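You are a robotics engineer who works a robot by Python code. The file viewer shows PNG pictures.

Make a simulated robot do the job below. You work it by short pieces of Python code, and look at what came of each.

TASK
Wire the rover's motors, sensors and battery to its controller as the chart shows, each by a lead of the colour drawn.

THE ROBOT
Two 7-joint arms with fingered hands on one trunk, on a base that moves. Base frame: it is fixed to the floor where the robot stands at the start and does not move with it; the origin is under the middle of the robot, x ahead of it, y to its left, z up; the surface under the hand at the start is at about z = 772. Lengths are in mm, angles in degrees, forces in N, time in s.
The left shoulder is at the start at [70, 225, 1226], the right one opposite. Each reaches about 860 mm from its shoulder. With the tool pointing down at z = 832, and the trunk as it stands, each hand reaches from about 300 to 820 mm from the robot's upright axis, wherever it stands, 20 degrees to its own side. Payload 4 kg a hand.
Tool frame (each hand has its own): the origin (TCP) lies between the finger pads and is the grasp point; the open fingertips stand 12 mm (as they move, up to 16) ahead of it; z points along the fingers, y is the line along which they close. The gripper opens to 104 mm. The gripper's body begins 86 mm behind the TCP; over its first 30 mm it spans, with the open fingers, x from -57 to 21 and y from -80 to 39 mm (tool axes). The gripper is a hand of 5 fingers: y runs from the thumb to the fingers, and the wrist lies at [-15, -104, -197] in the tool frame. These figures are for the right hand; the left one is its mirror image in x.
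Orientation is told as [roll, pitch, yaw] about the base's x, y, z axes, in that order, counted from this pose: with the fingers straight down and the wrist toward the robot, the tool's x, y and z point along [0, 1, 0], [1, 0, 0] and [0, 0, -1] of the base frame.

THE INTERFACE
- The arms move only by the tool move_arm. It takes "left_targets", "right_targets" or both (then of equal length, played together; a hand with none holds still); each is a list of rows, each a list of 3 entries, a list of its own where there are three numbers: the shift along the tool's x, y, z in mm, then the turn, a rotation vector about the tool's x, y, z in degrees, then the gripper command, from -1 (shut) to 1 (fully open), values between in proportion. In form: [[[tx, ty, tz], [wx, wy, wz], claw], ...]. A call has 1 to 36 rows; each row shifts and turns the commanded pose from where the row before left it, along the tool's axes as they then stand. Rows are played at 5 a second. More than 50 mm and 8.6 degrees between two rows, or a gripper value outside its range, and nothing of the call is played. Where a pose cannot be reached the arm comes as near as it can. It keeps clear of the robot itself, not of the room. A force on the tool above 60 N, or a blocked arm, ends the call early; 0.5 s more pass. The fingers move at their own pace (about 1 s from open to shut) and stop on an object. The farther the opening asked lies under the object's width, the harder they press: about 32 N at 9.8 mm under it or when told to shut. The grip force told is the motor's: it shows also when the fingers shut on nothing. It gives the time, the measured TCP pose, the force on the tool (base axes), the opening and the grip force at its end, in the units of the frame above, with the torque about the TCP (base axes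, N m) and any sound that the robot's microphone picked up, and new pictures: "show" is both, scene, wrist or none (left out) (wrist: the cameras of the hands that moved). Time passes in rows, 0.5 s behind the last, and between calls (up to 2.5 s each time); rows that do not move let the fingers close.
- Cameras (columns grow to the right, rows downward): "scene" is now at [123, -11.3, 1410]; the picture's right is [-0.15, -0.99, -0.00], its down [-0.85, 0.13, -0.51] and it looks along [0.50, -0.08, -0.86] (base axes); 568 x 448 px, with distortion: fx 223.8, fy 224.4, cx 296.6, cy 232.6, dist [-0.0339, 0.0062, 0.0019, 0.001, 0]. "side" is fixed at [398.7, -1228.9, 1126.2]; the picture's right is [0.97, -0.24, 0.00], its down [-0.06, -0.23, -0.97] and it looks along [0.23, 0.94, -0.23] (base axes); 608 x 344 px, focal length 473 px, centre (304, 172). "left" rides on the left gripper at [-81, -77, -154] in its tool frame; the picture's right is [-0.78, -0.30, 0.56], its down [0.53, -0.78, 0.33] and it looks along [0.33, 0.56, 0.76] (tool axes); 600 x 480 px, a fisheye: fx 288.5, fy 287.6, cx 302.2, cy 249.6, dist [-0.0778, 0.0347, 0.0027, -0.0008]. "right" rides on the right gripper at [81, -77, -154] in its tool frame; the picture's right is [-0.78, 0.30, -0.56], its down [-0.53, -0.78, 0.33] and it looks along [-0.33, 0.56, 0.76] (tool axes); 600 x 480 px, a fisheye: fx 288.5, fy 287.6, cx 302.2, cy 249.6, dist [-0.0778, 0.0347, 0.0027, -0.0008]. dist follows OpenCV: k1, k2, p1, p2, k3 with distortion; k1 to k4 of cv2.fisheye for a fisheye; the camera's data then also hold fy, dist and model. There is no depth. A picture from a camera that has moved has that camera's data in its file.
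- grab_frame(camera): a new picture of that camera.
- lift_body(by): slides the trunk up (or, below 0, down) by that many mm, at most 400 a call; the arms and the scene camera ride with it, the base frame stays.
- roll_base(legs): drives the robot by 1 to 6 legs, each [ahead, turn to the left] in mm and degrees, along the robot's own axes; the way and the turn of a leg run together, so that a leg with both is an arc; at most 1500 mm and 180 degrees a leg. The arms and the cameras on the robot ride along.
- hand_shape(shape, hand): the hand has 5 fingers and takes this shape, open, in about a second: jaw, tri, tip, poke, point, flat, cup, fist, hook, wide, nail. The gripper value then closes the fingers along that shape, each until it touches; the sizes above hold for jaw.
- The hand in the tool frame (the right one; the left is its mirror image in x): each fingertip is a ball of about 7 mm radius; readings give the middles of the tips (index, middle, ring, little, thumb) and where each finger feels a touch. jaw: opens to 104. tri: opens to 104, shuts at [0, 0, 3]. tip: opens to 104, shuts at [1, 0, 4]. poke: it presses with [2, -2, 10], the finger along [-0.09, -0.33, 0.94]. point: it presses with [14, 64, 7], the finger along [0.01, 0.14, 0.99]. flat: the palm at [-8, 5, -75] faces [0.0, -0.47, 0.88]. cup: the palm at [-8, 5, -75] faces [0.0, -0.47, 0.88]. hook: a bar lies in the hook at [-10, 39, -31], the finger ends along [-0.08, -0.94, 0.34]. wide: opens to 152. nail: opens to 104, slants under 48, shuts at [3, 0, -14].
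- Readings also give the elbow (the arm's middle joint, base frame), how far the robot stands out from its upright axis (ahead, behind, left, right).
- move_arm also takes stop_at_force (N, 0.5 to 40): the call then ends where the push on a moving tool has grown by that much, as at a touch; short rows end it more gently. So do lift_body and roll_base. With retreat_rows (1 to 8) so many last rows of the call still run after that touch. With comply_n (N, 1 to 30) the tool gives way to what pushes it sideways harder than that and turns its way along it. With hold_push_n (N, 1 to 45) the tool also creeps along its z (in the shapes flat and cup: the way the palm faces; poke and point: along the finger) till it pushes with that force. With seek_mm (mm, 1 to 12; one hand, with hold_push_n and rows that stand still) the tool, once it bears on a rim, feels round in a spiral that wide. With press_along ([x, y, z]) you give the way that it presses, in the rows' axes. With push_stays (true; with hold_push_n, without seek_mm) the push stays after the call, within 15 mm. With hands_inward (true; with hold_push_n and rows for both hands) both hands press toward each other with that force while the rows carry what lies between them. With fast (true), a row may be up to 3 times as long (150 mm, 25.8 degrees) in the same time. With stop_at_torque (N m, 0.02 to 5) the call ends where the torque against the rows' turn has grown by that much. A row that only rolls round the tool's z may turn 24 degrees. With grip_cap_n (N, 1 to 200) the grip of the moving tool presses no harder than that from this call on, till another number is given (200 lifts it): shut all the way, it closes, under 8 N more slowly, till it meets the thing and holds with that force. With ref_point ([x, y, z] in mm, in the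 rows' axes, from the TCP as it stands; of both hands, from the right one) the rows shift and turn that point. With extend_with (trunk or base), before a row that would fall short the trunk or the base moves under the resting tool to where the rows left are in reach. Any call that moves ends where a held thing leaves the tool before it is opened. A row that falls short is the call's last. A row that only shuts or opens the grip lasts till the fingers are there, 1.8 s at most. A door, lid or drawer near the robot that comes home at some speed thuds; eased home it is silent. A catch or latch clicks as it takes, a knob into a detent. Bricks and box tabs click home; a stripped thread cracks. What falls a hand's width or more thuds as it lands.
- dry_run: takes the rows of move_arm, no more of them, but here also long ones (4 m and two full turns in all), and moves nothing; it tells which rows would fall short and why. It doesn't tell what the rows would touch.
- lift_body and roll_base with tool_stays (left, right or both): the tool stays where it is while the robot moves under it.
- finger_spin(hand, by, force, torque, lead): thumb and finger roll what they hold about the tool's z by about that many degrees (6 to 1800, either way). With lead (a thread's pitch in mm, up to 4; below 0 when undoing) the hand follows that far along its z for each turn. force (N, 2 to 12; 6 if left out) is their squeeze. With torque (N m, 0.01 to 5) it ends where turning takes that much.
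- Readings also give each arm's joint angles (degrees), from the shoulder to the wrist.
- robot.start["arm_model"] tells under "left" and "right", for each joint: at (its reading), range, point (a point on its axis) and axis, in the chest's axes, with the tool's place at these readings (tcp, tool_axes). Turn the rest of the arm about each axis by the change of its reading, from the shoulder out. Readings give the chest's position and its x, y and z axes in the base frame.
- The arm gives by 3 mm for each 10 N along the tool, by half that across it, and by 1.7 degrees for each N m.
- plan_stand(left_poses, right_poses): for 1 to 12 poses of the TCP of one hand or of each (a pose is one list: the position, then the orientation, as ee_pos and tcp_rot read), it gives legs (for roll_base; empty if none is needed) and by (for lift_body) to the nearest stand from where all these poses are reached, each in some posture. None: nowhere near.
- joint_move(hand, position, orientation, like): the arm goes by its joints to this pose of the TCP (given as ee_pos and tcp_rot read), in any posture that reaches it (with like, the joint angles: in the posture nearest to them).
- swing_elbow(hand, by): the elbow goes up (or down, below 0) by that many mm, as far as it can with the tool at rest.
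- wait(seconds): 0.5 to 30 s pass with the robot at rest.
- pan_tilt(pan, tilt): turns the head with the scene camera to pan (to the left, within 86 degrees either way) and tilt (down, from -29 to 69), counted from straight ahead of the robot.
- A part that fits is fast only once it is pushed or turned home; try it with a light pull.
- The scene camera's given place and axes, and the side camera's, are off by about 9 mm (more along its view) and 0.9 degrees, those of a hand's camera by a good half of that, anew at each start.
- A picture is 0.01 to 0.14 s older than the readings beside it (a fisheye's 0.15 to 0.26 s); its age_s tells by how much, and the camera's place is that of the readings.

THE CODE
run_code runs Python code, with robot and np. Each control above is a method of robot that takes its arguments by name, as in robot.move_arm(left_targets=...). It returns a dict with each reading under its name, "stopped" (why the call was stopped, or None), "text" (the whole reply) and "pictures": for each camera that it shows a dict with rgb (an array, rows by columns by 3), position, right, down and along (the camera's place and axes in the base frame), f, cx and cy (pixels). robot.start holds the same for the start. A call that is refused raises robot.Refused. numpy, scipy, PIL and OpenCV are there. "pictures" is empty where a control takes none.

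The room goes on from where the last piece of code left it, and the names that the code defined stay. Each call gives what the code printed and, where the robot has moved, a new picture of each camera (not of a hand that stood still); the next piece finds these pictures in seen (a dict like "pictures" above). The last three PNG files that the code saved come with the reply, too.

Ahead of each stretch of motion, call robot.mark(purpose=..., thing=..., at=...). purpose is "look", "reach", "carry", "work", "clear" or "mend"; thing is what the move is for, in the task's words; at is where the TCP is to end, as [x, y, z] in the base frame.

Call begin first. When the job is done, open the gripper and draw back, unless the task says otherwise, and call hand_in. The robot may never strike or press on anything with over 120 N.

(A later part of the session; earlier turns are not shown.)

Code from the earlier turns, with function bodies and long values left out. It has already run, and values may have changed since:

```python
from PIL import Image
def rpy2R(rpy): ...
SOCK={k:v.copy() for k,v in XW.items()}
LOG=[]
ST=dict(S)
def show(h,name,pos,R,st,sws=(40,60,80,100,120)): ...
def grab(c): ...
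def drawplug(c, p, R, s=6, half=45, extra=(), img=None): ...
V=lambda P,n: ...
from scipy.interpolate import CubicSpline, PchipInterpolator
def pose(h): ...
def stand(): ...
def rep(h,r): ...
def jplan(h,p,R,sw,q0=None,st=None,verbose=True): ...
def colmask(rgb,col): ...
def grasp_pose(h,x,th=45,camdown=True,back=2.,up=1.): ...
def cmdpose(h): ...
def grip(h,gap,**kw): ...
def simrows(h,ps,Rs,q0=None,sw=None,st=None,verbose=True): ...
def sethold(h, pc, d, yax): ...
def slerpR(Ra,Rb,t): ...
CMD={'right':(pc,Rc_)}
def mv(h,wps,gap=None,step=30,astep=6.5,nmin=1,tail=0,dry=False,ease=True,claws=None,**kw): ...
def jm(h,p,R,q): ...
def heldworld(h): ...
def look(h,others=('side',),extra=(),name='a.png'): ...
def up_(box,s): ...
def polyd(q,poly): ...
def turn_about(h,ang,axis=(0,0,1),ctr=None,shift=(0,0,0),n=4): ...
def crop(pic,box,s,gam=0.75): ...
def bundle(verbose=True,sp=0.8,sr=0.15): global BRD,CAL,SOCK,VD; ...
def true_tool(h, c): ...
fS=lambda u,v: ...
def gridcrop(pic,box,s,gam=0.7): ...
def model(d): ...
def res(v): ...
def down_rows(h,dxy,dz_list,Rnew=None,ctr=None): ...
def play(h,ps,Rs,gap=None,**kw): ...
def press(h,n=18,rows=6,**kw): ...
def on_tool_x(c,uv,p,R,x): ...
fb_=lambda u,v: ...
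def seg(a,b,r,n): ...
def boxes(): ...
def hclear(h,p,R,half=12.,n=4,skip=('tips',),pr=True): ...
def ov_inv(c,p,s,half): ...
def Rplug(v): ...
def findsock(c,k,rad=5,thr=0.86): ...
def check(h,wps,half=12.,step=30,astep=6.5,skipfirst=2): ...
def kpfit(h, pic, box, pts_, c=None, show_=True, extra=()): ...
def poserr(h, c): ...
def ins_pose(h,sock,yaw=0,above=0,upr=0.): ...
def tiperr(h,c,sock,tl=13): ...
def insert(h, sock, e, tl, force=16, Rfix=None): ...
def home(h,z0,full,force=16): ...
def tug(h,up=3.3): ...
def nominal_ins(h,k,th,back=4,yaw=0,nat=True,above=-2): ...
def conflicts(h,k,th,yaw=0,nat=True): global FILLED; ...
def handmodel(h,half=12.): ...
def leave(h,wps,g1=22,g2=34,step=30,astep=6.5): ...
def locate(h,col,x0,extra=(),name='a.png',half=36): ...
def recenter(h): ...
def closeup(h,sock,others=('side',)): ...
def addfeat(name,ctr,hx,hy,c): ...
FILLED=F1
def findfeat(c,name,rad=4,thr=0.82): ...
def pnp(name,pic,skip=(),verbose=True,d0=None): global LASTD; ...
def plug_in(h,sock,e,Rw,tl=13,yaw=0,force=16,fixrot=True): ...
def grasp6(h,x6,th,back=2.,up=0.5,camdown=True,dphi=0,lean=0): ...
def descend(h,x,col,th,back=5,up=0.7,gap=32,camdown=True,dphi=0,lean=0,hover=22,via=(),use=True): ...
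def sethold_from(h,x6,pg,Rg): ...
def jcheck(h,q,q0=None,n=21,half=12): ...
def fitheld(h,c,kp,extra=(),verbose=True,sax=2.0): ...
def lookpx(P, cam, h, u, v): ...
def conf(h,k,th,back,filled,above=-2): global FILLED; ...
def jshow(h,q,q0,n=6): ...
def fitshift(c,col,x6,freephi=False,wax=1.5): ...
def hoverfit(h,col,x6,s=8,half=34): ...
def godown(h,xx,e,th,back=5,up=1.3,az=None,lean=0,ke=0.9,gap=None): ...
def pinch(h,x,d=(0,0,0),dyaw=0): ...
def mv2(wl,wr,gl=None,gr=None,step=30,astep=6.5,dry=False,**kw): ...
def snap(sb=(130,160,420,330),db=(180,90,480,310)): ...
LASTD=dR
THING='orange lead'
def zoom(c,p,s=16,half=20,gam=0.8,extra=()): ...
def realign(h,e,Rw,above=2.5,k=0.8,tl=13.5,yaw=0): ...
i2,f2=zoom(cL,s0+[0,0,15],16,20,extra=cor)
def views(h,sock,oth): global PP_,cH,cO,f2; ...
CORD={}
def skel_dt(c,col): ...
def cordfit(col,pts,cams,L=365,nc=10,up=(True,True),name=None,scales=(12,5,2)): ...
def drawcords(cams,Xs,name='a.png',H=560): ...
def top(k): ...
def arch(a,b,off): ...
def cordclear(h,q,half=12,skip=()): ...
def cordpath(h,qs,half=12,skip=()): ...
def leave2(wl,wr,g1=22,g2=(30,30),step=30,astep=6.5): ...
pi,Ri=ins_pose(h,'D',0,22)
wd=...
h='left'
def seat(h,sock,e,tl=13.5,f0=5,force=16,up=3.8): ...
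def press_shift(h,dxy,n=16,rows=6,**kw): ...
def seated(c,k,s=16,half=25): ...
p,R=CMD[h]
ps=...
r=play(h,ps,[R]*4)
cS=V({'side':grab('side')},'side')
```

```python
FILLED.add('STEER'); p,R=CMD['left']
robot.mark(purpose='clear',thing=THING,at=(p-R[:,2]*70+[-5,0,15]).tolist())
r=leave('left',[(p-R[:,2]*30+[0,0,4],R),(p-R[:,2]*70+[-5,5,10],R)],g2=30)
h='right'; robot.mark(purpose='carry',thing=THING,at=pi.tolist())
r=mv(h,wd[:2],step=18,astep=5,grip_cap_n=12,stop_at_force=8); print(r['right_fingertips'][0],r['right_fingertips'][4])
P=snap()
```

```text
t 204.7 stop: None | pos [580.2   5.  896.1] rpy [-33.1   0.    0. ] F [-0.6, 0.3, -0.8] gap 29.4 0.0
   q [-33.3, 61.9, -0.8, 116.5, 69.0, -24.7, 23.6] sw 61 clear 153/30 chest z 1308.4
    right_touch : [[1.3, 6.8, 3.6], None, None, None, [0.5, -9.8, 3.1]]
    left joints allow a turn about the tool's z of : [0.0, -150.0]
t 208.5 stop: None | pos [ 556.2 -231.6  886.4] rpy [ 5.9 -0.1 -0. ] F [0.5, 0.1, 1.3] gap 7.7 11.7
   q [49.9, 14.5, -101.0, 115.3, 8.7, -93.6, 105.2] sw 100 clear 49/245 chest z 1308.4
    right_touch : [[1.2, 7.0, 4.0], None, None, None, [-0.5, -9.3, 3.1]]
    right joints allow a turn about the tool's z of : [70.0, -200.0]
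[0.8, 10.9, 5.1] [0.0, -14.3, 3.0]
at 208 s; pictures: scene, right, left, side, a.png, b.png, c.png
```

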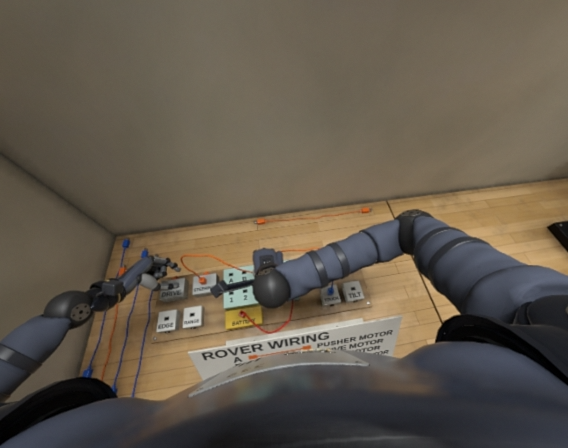

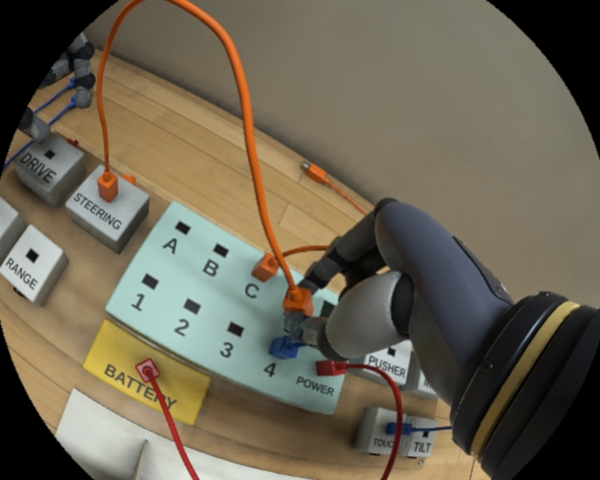

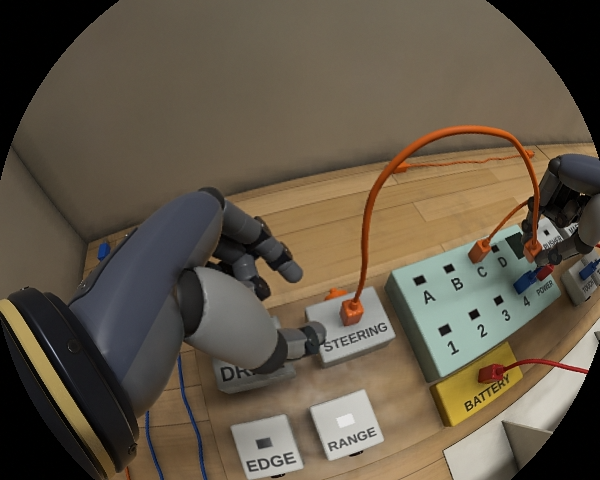

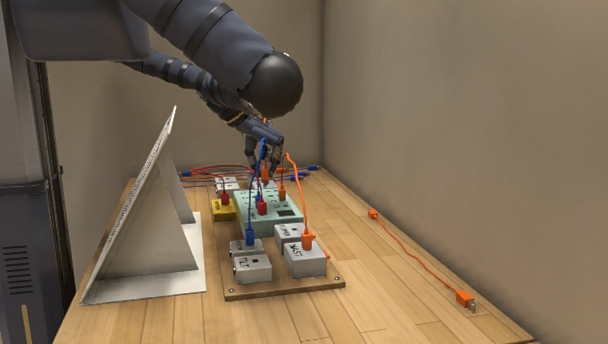

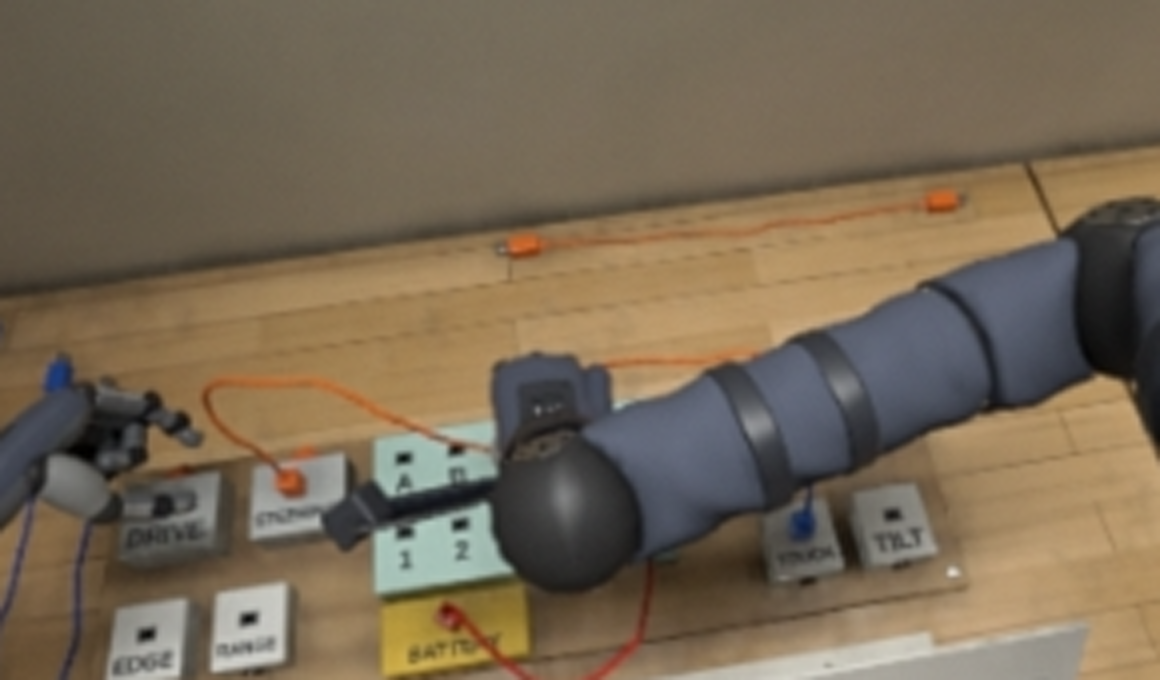

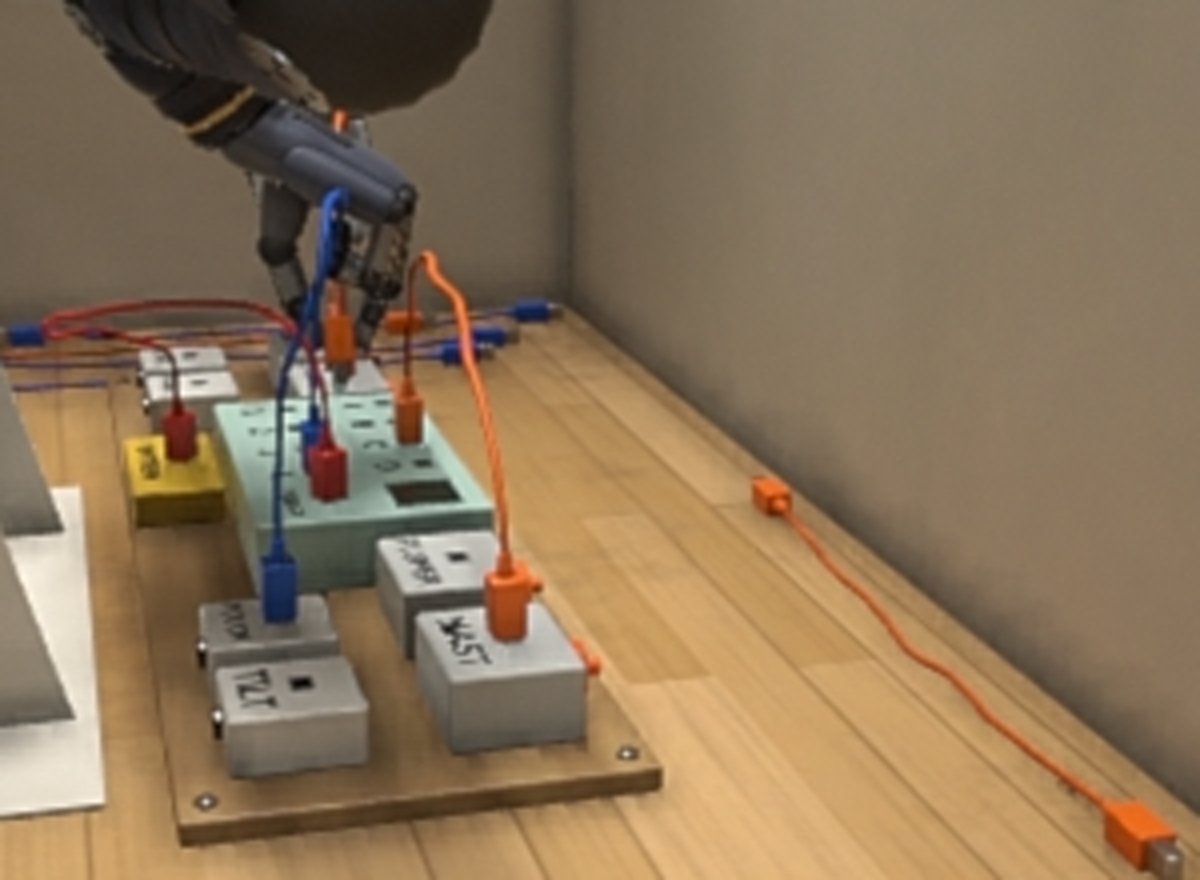

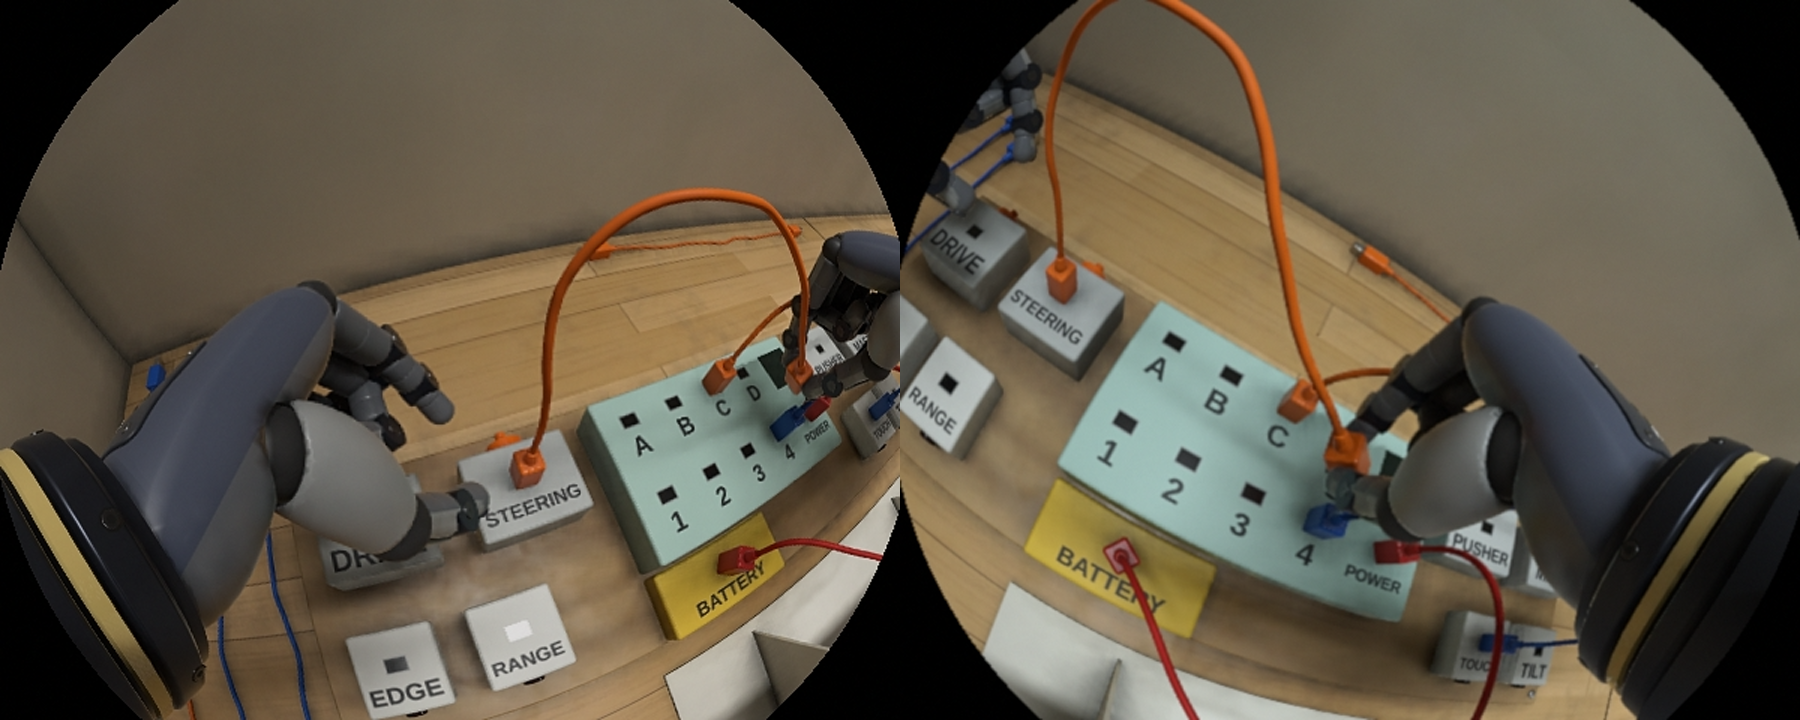

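```python
wd2=[(np.array([580,-240,877.]),rpy2R([10,0,0])),(np.array([594,-250,864.]),rpy2R([27,0,0])),(pi,Ri)]
r=mv(h,wd2,step=12,astep=5,stop_at_force=9); print(r['right_fingertips'][0],r['right_fingertips'][4])
P=snap()
```

```text
t 211.9 stop: None | pos [ 599.4 -257.1  855.6] rpy [45.8 -0.1 -0.3] F [0.1, -0.1, -0.9] gap 6.9 12.0
   q [36.1, 37.7, -92.1, 107.9, -18.8, -36.0, 130.9] sw 89 clear 44/202 chest z 1308.9
    right_touch : [[0.7, 7.5, 3.8], None, None, None, [-0.5, -8.8, 2.9]]
    right joints allow a turn about the tool's z of : [140.0, -310.0]
[0.8, 10.9, 5.1] [0.0, -13.8, 3.4]
at 212 s; pictures: scene, right, side, a.png, b.png, c.png
```

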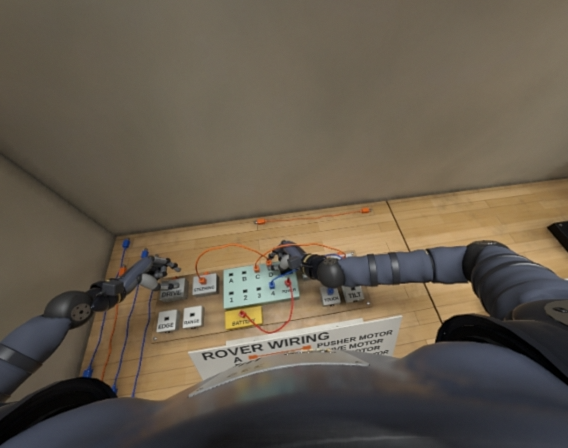

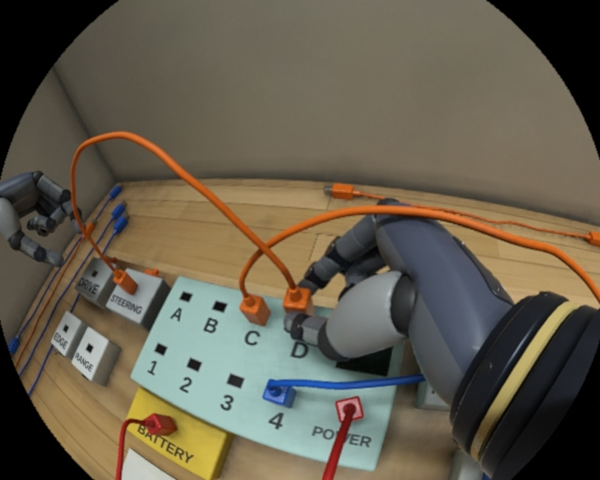

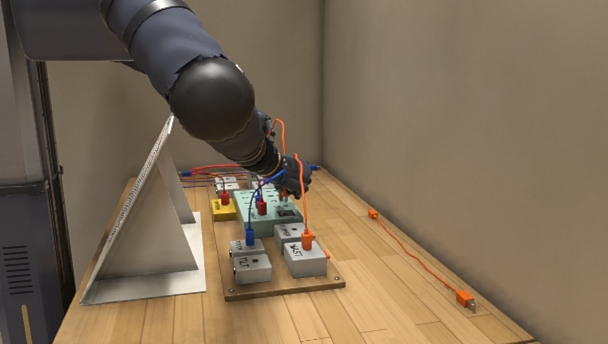

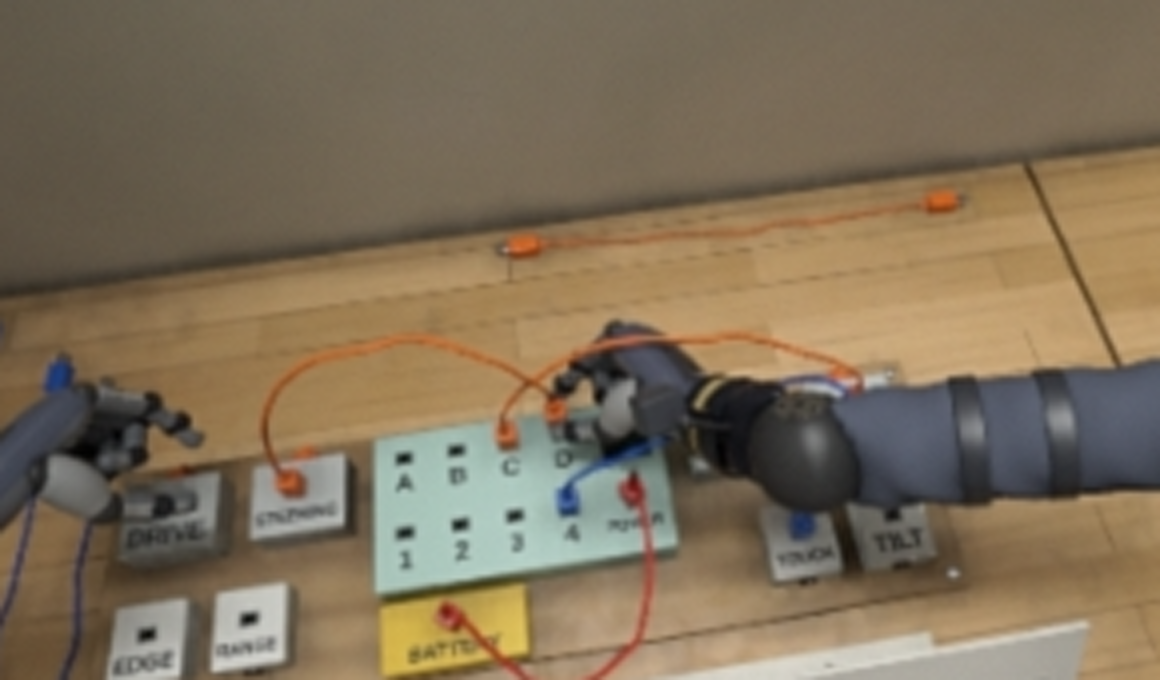

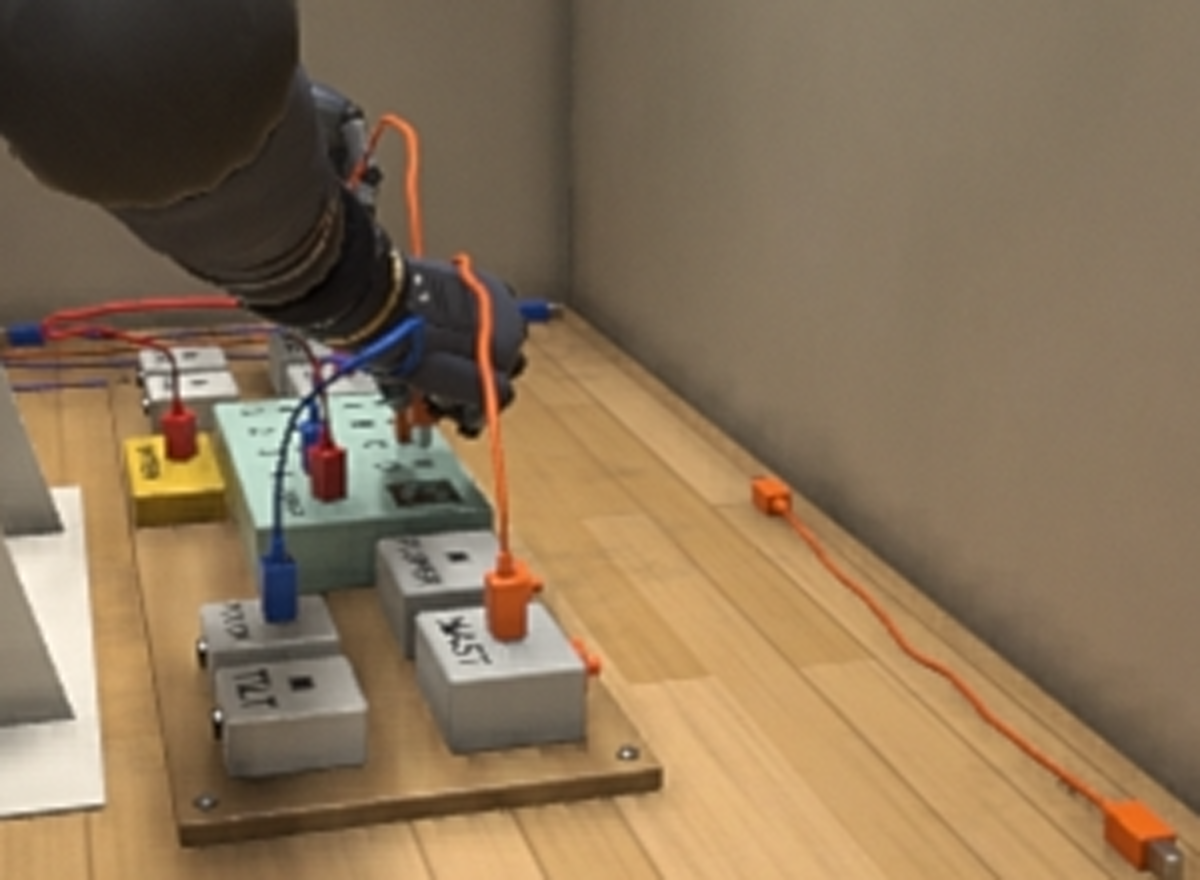

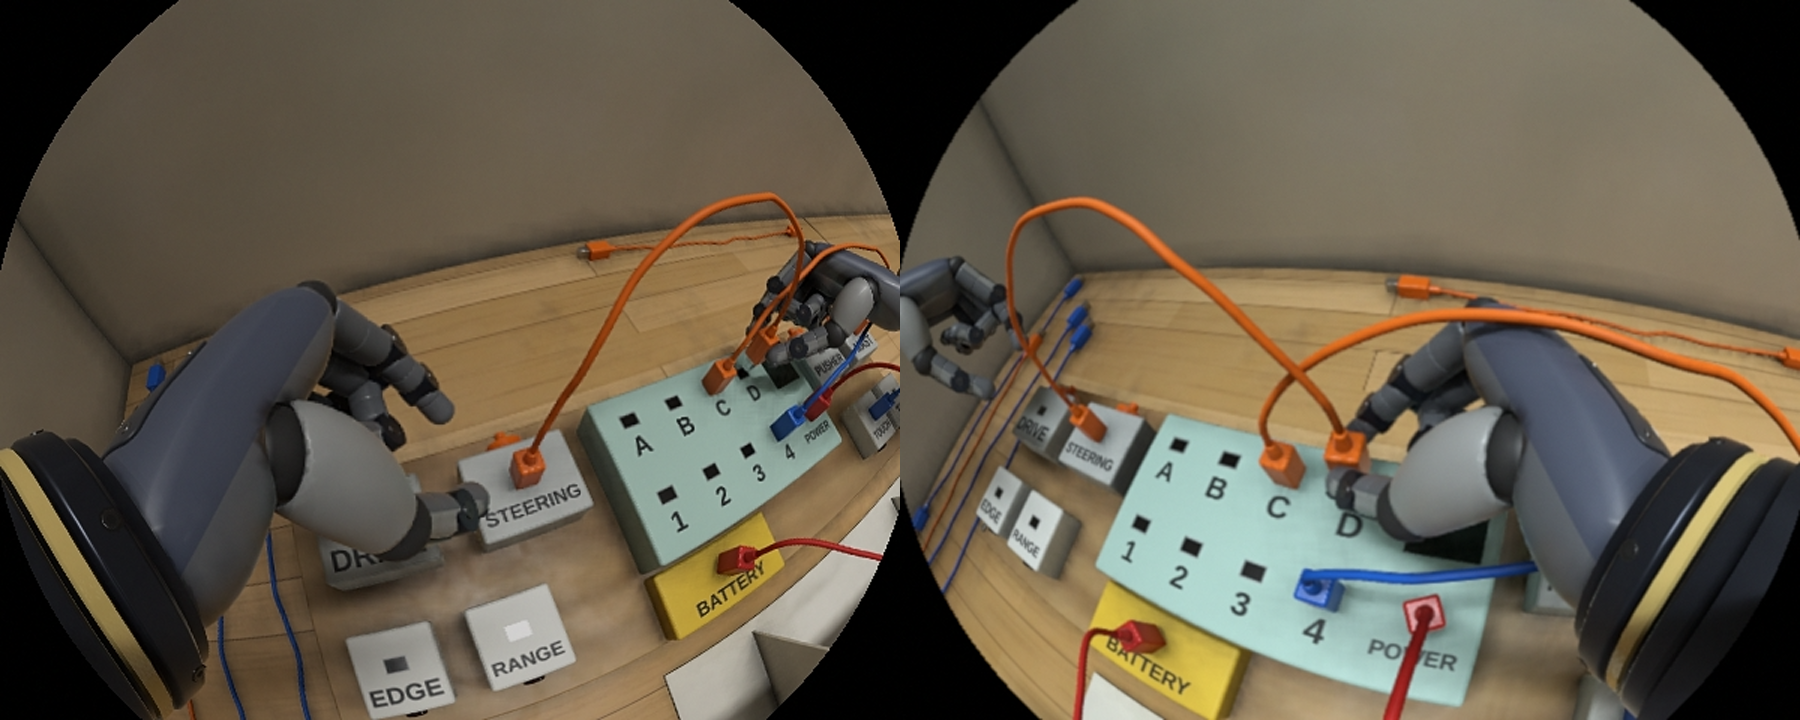

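```python
views('right','D','left'); s0=SOCK['D']
cS=V({'side':grab('side')},'side'); i3,f3=zoom(cS,s0+[0,0,15],20,20,extra=[s0]); Image.fromarray(i3).save('b.png')
```

```text
pnp right 23 ['A', 'B', '1', '2', '3', 'DRIVE', 'EDGE', 'RANGE'] [-0.84  0.54  0.07 -0.02  0.05  0.03] res med 0.07 max 0.73
pnp left 25 ['A', 'B', '1', '2', '3', 'EDGE'] [-0.36 -1.43 -0.33 -0.1   0.15 -0.05] res med 0.07 max 0.47
[0.8, 10.9, 5.1] [0.0, -13.8, 3.4]
at 212 s; pictures: a.png, b.png
```

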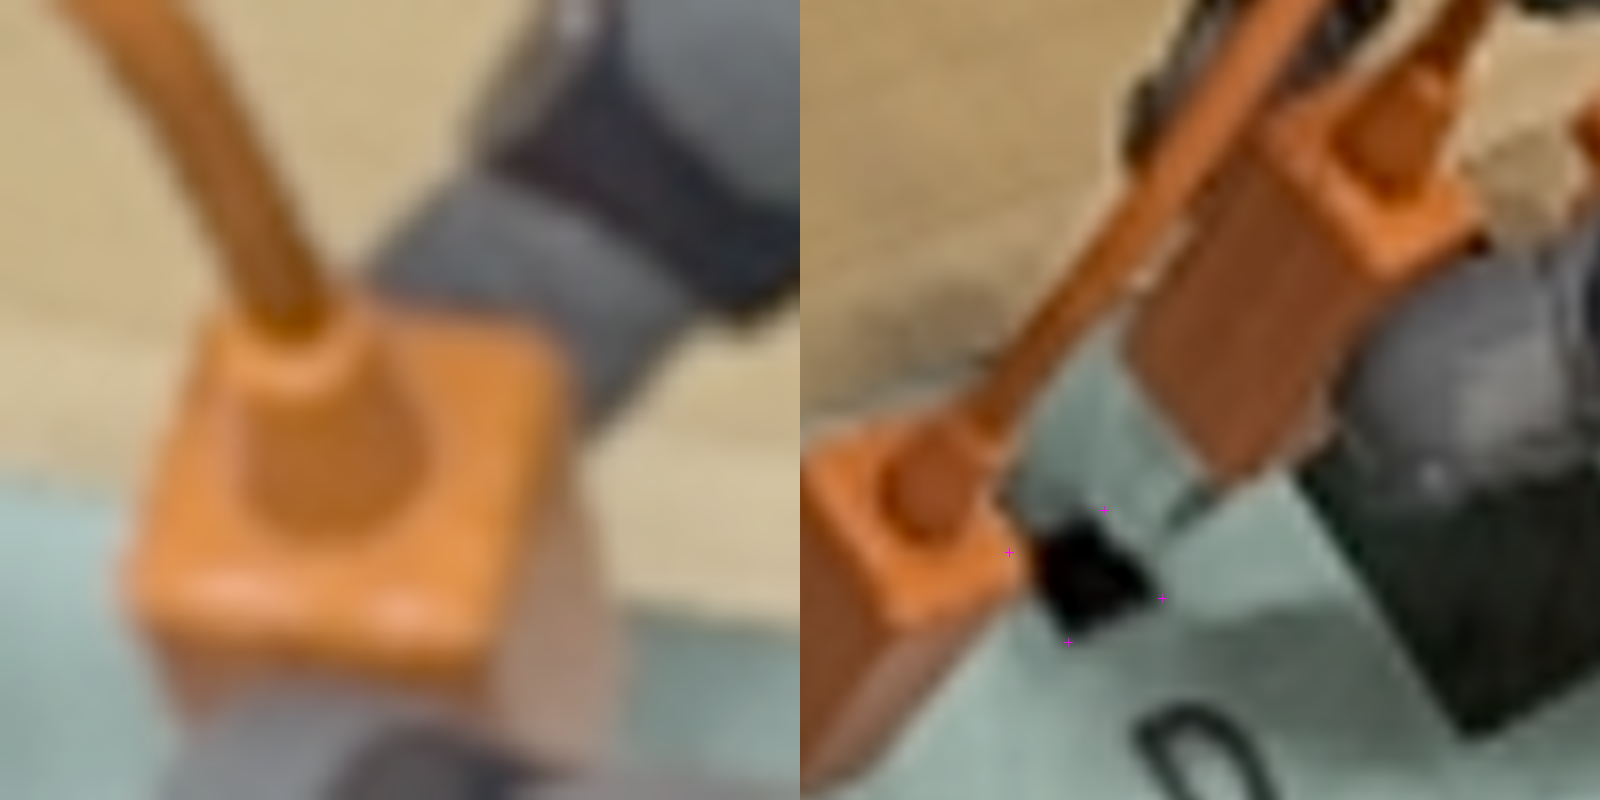

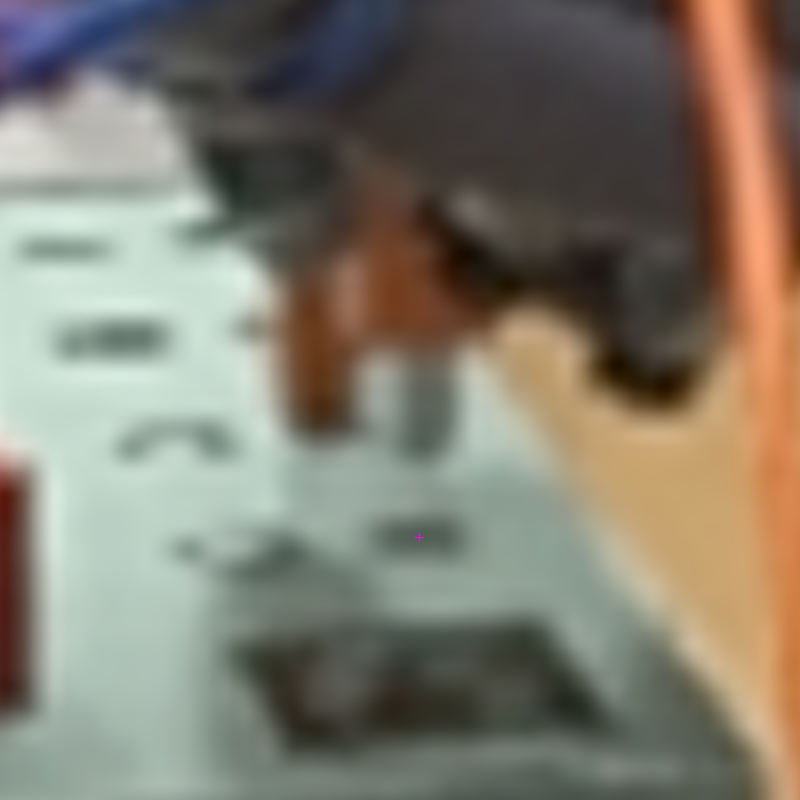

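```python
ex=[(cO,f2(455,122),(-13.5,7.5,-7.3),0.6),(cO,f2(580,283),(-13.5,-7.5,-7.3),0.4),(cO,f2(692,220),(-13.5,-7.5,7.3),0.5),(cO,f2(318,345),(13.5,7.5,-7.3),0.4),(cO,f2(422,495),(13.5,-7.5,-7.3),0.4),(cS,f3(412,452),(27,0,0),0.8)]
for it in range(2): kpfit(h,PP_[h],(275,268),[(572,323),(213,278),(106,612),(487,672),(333,450),(290,325),(630,640)],c=cH,extra=ex,show_=(it==1))
e,Rw=tiperr(h,cH,'D',13.5)
def seat(h,sock,e,tl=13.5,f0=5,force=17,up=4.2):
    z0=pose(h)[0][2]; full=e[2]+tl; dz=[]; left=full+1
    while left>0.1: s=min(left,2); dz.append(s); left-=s
    robot.mark(purpose='work',thing=THING,at=(CMD[h][0]-[0,0,full]).tolist())
    r=play(h,*down_rows(h,-e[:2],dz),stop_at_force=f0); dep=z0-pose(h)[0][2]-e[2]; print('   tip in %.1f of %.1f'%(dep,tl))
    if dep<5: return False
    r=press(h,force,7,grip_cap_n=32); print('   total %.1f of %.1f'%(z0-pose(h)[0][2],full)); snapd=any('heard' in x_[1] for x_ in LOG[-2:])
    if snapd or z0-pose(h)[0][2]>full: r=tug(h,up)
    if snapd or r[h+'_ft_force'][2]<-4: FILLED.add(sock); return True
    return False
def final(h,sock,e,Rw,k=0.7,lim=2.6):
    robot.mark(purpose='work',thing=THING,at=(CMD[h][0]-[0,0,e[2]+13.5]).tolist())
    t0=np.array(ST[h+'_fingertips'])[[0,4]]; r=realign(h,e,Rw,above=3.5,k=k); t1=np.array(r[h+'_fingertips'])[[0,4]]; print('   tips moved',(t1-t0).tolist())
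    c=pnp(h,grab(h),d0=LASTD); e,Rw=tiperr(h,c,sock,13.5)
    if np.hypot(*e[:2])>lim or np.abs(t1-t0).max()>2.2: print('look again'); return False
    return seat(h,sock,e*[.6,.6,1])
print(final(h,'D',e,Rw),FILLED)
P=look(h,('left','side'),[SOCK['D']])
```

```text
held change [-0.1  -0.81  0.03 -3.19 -0.36 -1.21] res [-1.9  0.9  0.3  0.8  1.4 -1.6 -2.2 -2.4  0.5  1.5 -0.2  0.9  0.9 -0.3  0.7 -0.8  0.9 -2.2 -1.  -0.5 -1.4  0.3  0.1  0.4  0.5  0.1]
held [-1.21 -1.86  6.87] [-0.72 -0.02  0.69] [0.02 1.   0.05]
held change [-0.03 -0.03 -0.01 -0.04  0.04 -0.02] res [-2.   1.   0.3  0.8  1.3 -1.5 -2.3 -2.4  0.5  1.5 -0.3  1.   0.8 -0.2  0.8 -0.8  1.  -2.2 -0.9 -0.5 -1.3  0.4  0.1  0.4  0.5  0.1]
held [-1.18 -1.9   6.86] [-0.72 -0.02  0.69] [0.02 1.   0.05]
tip-socket [ 0.17 -0.29  9.78] axis [-0.02 -0.01 -1.  ] yaw 2.8
t 213.2 stop: None | pos [ 598.  -255.3  849.8] rpy [46.2 -0.8 -1.9] F [1.1, 0.8, 0.1] gap 6.9 12.3
   q [33.1, 37.0, -90.4, 106.9, -22.5, -36.8, 132.4] sw 87 clear 35/206 chest z 1308.9
    right_touch : [[1.4, 7.6, 4.3], None, None, None, [-0.2, -8.7, 2.2]]
    right joints allow a turn about the tool's z of : [150.0, -30.0]
   tips moved [[0.0, 0.0, 0.0], [0.0, 0.0, 0.0]]
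pnp right 21 ['A', 'B', '1', '2', '3', 'DRIVE', 'EDGE', 'RANGE'] [ 0.39  0.87  0.51 -0.04  0.01 -0.2 ] res med 0.07 max 0.68
tip-socket [-0.41  0.61  3.21] axis [-0.01 -0.   -1.  ] yaw 1.4
t 215.4 stop: stopped in row 8 (right hand): the force on the tool changed by as much as was asked; the commanded pose now lies on the row's line, as far along as the tool got | pos [ 597.2 -257.   837.3] rpy [46.1 -0.9 -2. ] F [0.7, -0.3, 1.7] gap 6.9 12.5
   q [31.7, 36.5, -89.5, 104.8, -24.0, -35.2, 133.0] sw 86 clear 34/205 chest z 1308.9
    right_touch : [[0.5, 7.0, 5.0], None, None, None, [0.2, -8.6, 2.8]]
    right joints allow a turn about the tool's z of : [150.0, -30.0]
    stopped in row 8 (right hand) : the force on the tool changed by as much as was asked; the commanded pose now lies on the row's line, as far along as the tool got
   tip in 9.2 of 13.5
t 216.9 stop: None | pos [ 597.6 -255.3  830. ] rpy [46.7 -1.3 -1.8] F [-0.5, -2.5, 16.8] gap 5.4 31.9
   q [29.9, 35.9, -88.2, 102.8, -26.5, -33.2, 134.1] sw 85 clear 33/205 chest z 1308.9
    left_mean force : [-0.07, -0.27, 0.15]
    right_mean force : [-0.69, -1.22, 10.43]
    right_touch : [[0.3, 8.3, 4.1], None, None, None, [0.7, -7.7, 2.4]]
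    right joints allow a turn about the tool's z of : [150.0, -20.0]
    heard : snap
   sank 7.4 cmd [ 597.06 -257.45  821.39]
   total 19.8 of 16.7
t 217.6 stop: None | pos [ 597.7 -257.   832. ] rpy [46.1 -0.8 -1.9] F [-0.5, 1.7, -3.7] gap 4.7 31.9
   q [30.5, 36.1, -88.6, 104.0, -24.7, -34.6, 132.7] sw 86 clear 32/206 chest z 1308.7
    right_touch : [[0.9, 8.1, 3.5], None, None, None, [-0.3, -8.3, 3.2]]
    right joints allow a turn about the tool's z of : [150.0, -30.0]
True {'C', 'POW', 'BAT', 'MAST', 'STEER', 'D', '4', 'TOUCH'}
at 218 s; pictures: scene, right, side, k.png, a.png
```

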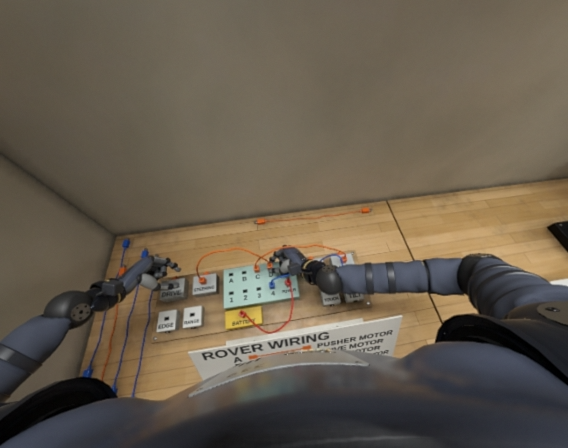

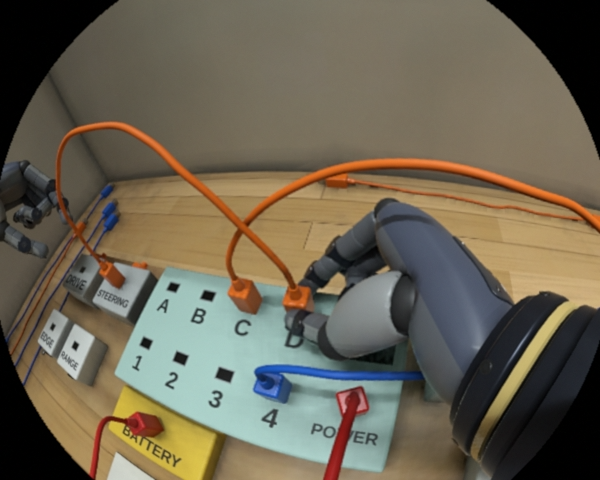

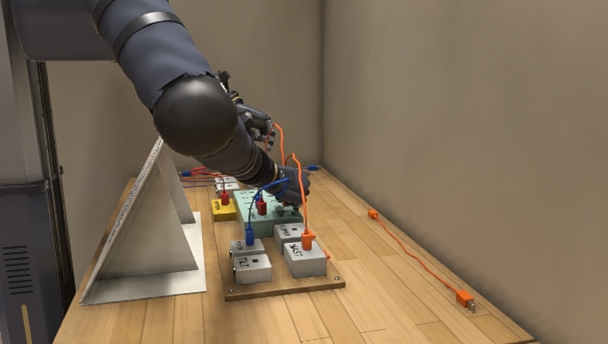

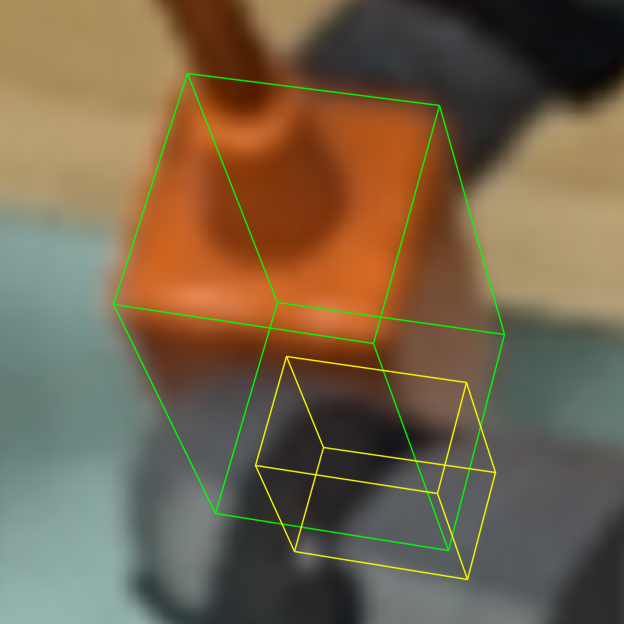

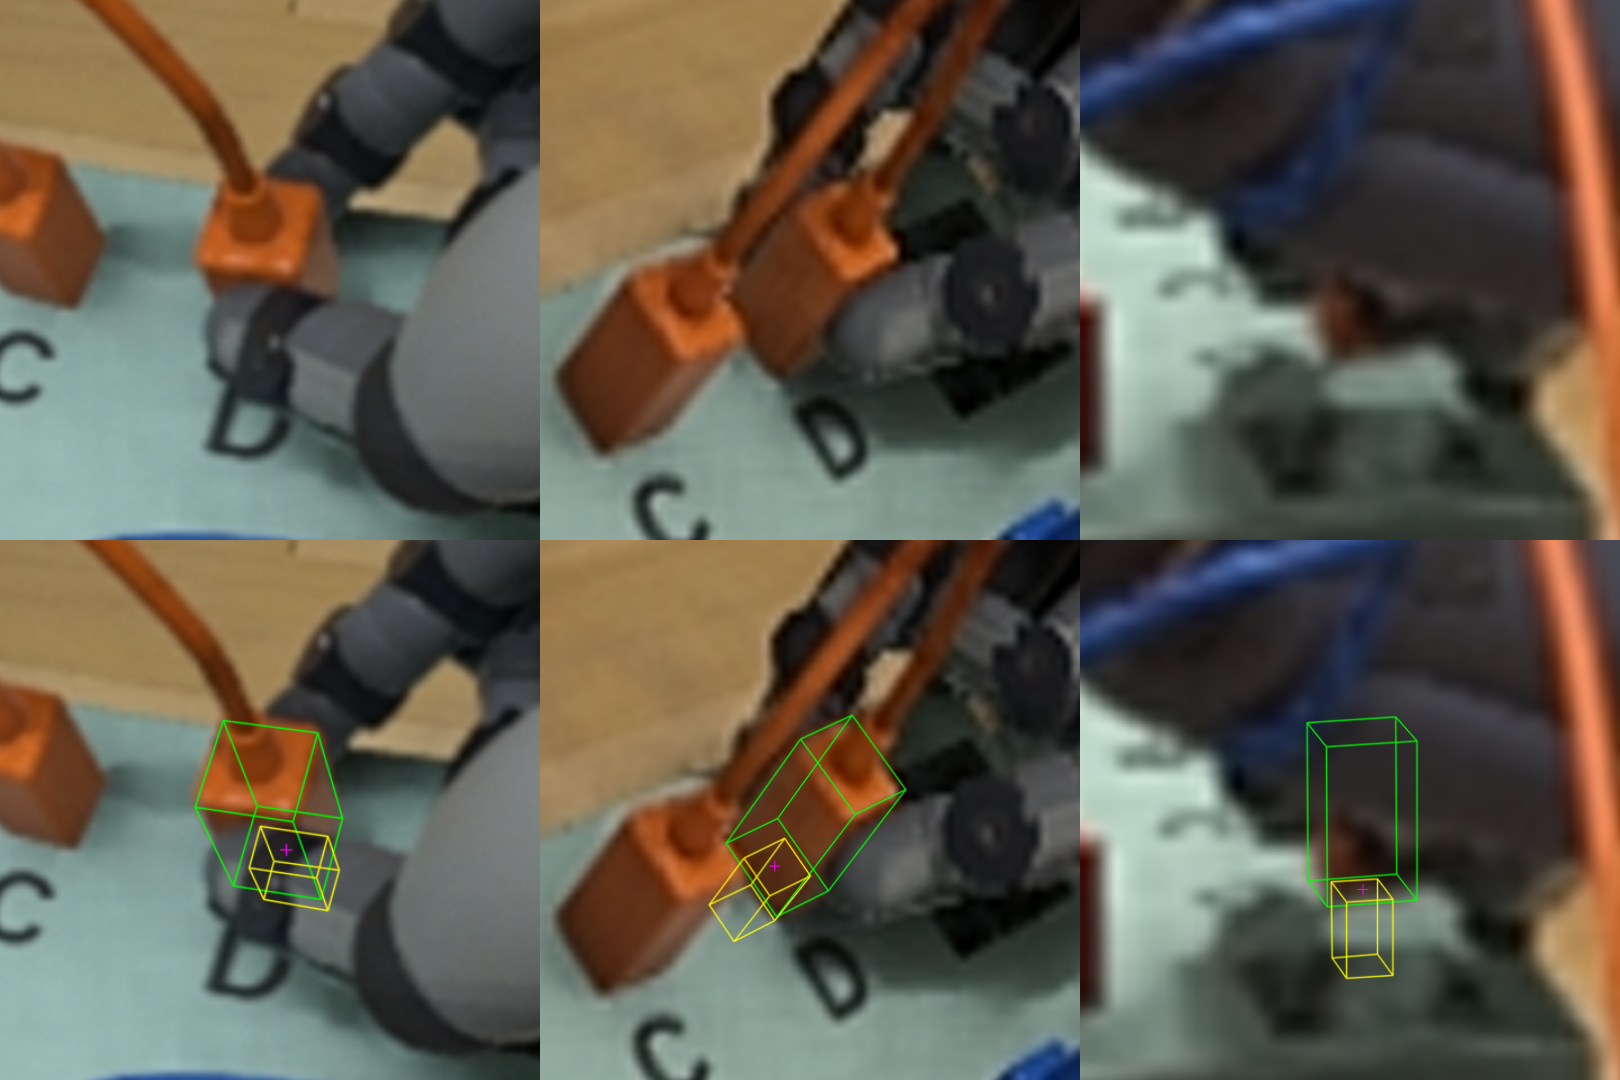

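```python
p,R=CMD['right']
wr=[(p-R[:,2]*26+[0,0,3],R),(np.array([570,-282,882.]),rpy2R([36,0,0])),(np.array([558,-285,940.]),rpy2R([24,0,0])),(np.array([575,-340,1010.]),rpy2R([20,0,0])),(np.array([630,-450,1000.]),rpy2R([25,0,0]))]
CORD['D']=PchipInterpolator(np.arange(7),np.array(arch('STEER','D',(0,0,125))))(np.linspace(0,6,60))
o=check('right',wr,12); 
for a in o[::2]: print(a[0].round(),round(a[2]),end=''); cordpath('right',[a[0]],12,skip=('4','POW'))
def st_(z): return (200.5,-279.3,-0.7,z)
for z in (1340,1380,1410,1440):
    print('trunk',z)
    pg,Rg=grasp6('left',np.array([268,249,768.6,0,0,185]),44,3,1.2); show('left','L3n',pg,Rg,st_(z),(0,20,40,60,80,100,120,140))
    for k in('DRIVE','B'): show('left',k,*nominal_ins('left',k,46,3),st_(z),(20,30,40,50,60,80,100))
    for xx in ([690,262,768.6,0,0,55],[683,258,768.6,0,0,35]):
        pg,Rg=grasp6('left',np.array(xx),44,3,1.2); show('left','L3f%d'%xx[5],pg,Rg,st_(z),(0,20,40,60,80,100,120,140))
```

```text
n 13 ok True end [ 61.  70. -89. 133.  31. -45.  90.] sw 87 clear min [ 34. 170.] end [168. 170.] maxstep 12.0 min|j6| 35.0
every row is in reach
hand min (('thumb', 'POWrelief'), np.float64(31.71438593464771)) row 2 of 13
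other arm 251
[ 31.  39. -89. 107. -24. -35. 132.] 86  cords: C 6(palm@0), D 10(tips@0)
[ 40.  41. -96. 120. -10. -51. 120.] 92  cords: C -8(palm@0), D 24(tips@0)
[ 49.  37. -96. 132.   4. -75. 110.] 95  cords: C 5(index@0), D 49(tips@0)
[ 56.  40. -92. 139.  15. -80. 107.] 95  cords: C 37(tips@0), D 91(tips@0)
[ 60.  52. -89. 141.  22. -73. 102.] 94  cords: C 57(tips@0), D 142(tips@0)
[ 60.  64. -89. 138.  26. -56.  96.] 90  cords: C 65(tips@0), D 189(tips@0)
[ 61.  70. -89. 133.  31. -45.  90.] 87  cords: C 78(tips@0), D 222(tips@0)
trunk 1340
l L3n 0:137/23 20:175/23 40:201/23 60:214/23 80:219/23 100:220/22 120:220/23 [-29.  50. -17.  89.  20. -99. 101.]
l DRIVE 20:187/65 30:204/65 40:218/65 50:225/65 60:225/54 80:225/27 100:225/19 [-18.  49.  -9.  80. 126. -37. -40.]
l B 20:58/203 30:72/188 40:84/155 50:94/126 60:101/102 80:110/74 [ -9.  38. -33.  99.  56. -17.  27.]
l L3f55 0:125/57 20:165/57 40:196/57 60:218/57 80:232/48 100:239/43 120:242/55 [   0.   52.  -32.   66.  119.    7. -113.]
l L3f35 0:141/10 20:175/10 40:202/10 60:222/10 80:234/10 100:240/10 120:242/10 [  1.  53. -31.  58. -14.  20.   7.]
trunk 1380
l L3n 0:139/23 20:174/23 40:198/23 60:211/23 80:218/23 100:220/23 120:220/23 [-22.  47. -24.  79.  19. -94. 101.]
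l DRIVE 20:196/65 30:214/65 40:225/65 50:225/65 60:225/65 80:225/44 100:225/36 [-13.  46. -16.  70. 132. -39. -50.]
l B 20:54/203 30:68/197 40:79/166 50:89/140 60:96/118 80:107/92 100:112/90 [ -7.  35. -36.  90.  72. -13.   8.]
l L3f55 0:130/57 20:169/57 40:201/57 60:225/57 80:242/57 100:251/57 120:254/57 [  6.  47. -38.  54.  71.   9. -67.]
l L3f35 0:153/10 20:183/10 40:208/10 60:228/10 80:241/10 100:249/10 120:251/10 140:248/10 [ 16.  52. -63.  44.  27.  28. -18.]
trunk 1410
l L3n 0:140/23 20:172/23 40:194/23 60:208/23 80:215/23 100:218/23 120:218/23 140:214/23 [ -6.  53. -54.  70.  34. -84. 112.]
l DRIVE 20:193/65 30:210/65 40:224/65 50:225/65 60:225/65 80:225/61 100:225/53 [ -8.  44. -20.  61. 136. -41. -57.]
l B 20:52/203 30:65/203 40:76/177 50:85/152 60:93/132 80:104/107 100:110/106 [ -5.  33. -38.  83.  93. -11. -14.]
l L3f55 0:136/57 20:170/57 40:199/57 60:222/57 80:238/57 100:247/57 120:251/57 140:248/57 [ 19.  46. -67.  42.  78.  20. -56.]
l L3f35 0:168/10 20:186/10 40:204/10 60:218/10 80:228/10 100:235/10 120:237/10 140:234/10 [ 20.  43. -66.  27.  24.  36. -15.]
trunk 1440
l L3n 0:141/23 20:169/23 40:190/23 60:203/23 80:211/23 100:214/23 120:213/23 140:208/23 [ -2.  48. -58.  60.  34. -80. 111.]
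l DRIVE 20:190/65 30:204/65 40:218/65 50:225/65 60:225/65 80:225/65 100:225/65 [ -2.  41. -25.  51. 141. -44. -64.]
l B 20:50/203 30:61/203 40:72/189 50:81/166 60:89/148 80:101/126 100:108/125 [ -3.  30. -40.  75. 118. -11. -40.]
l L3f55 0:157/57 20:172/57 40:187/57 60:198/57 80:208/57 100:214/57 120:216/57 140:214/57 [ 22.  36. -69.  23.  58.  25. -34.]
l L3f35
at 218 s; pictures: scene, side
```

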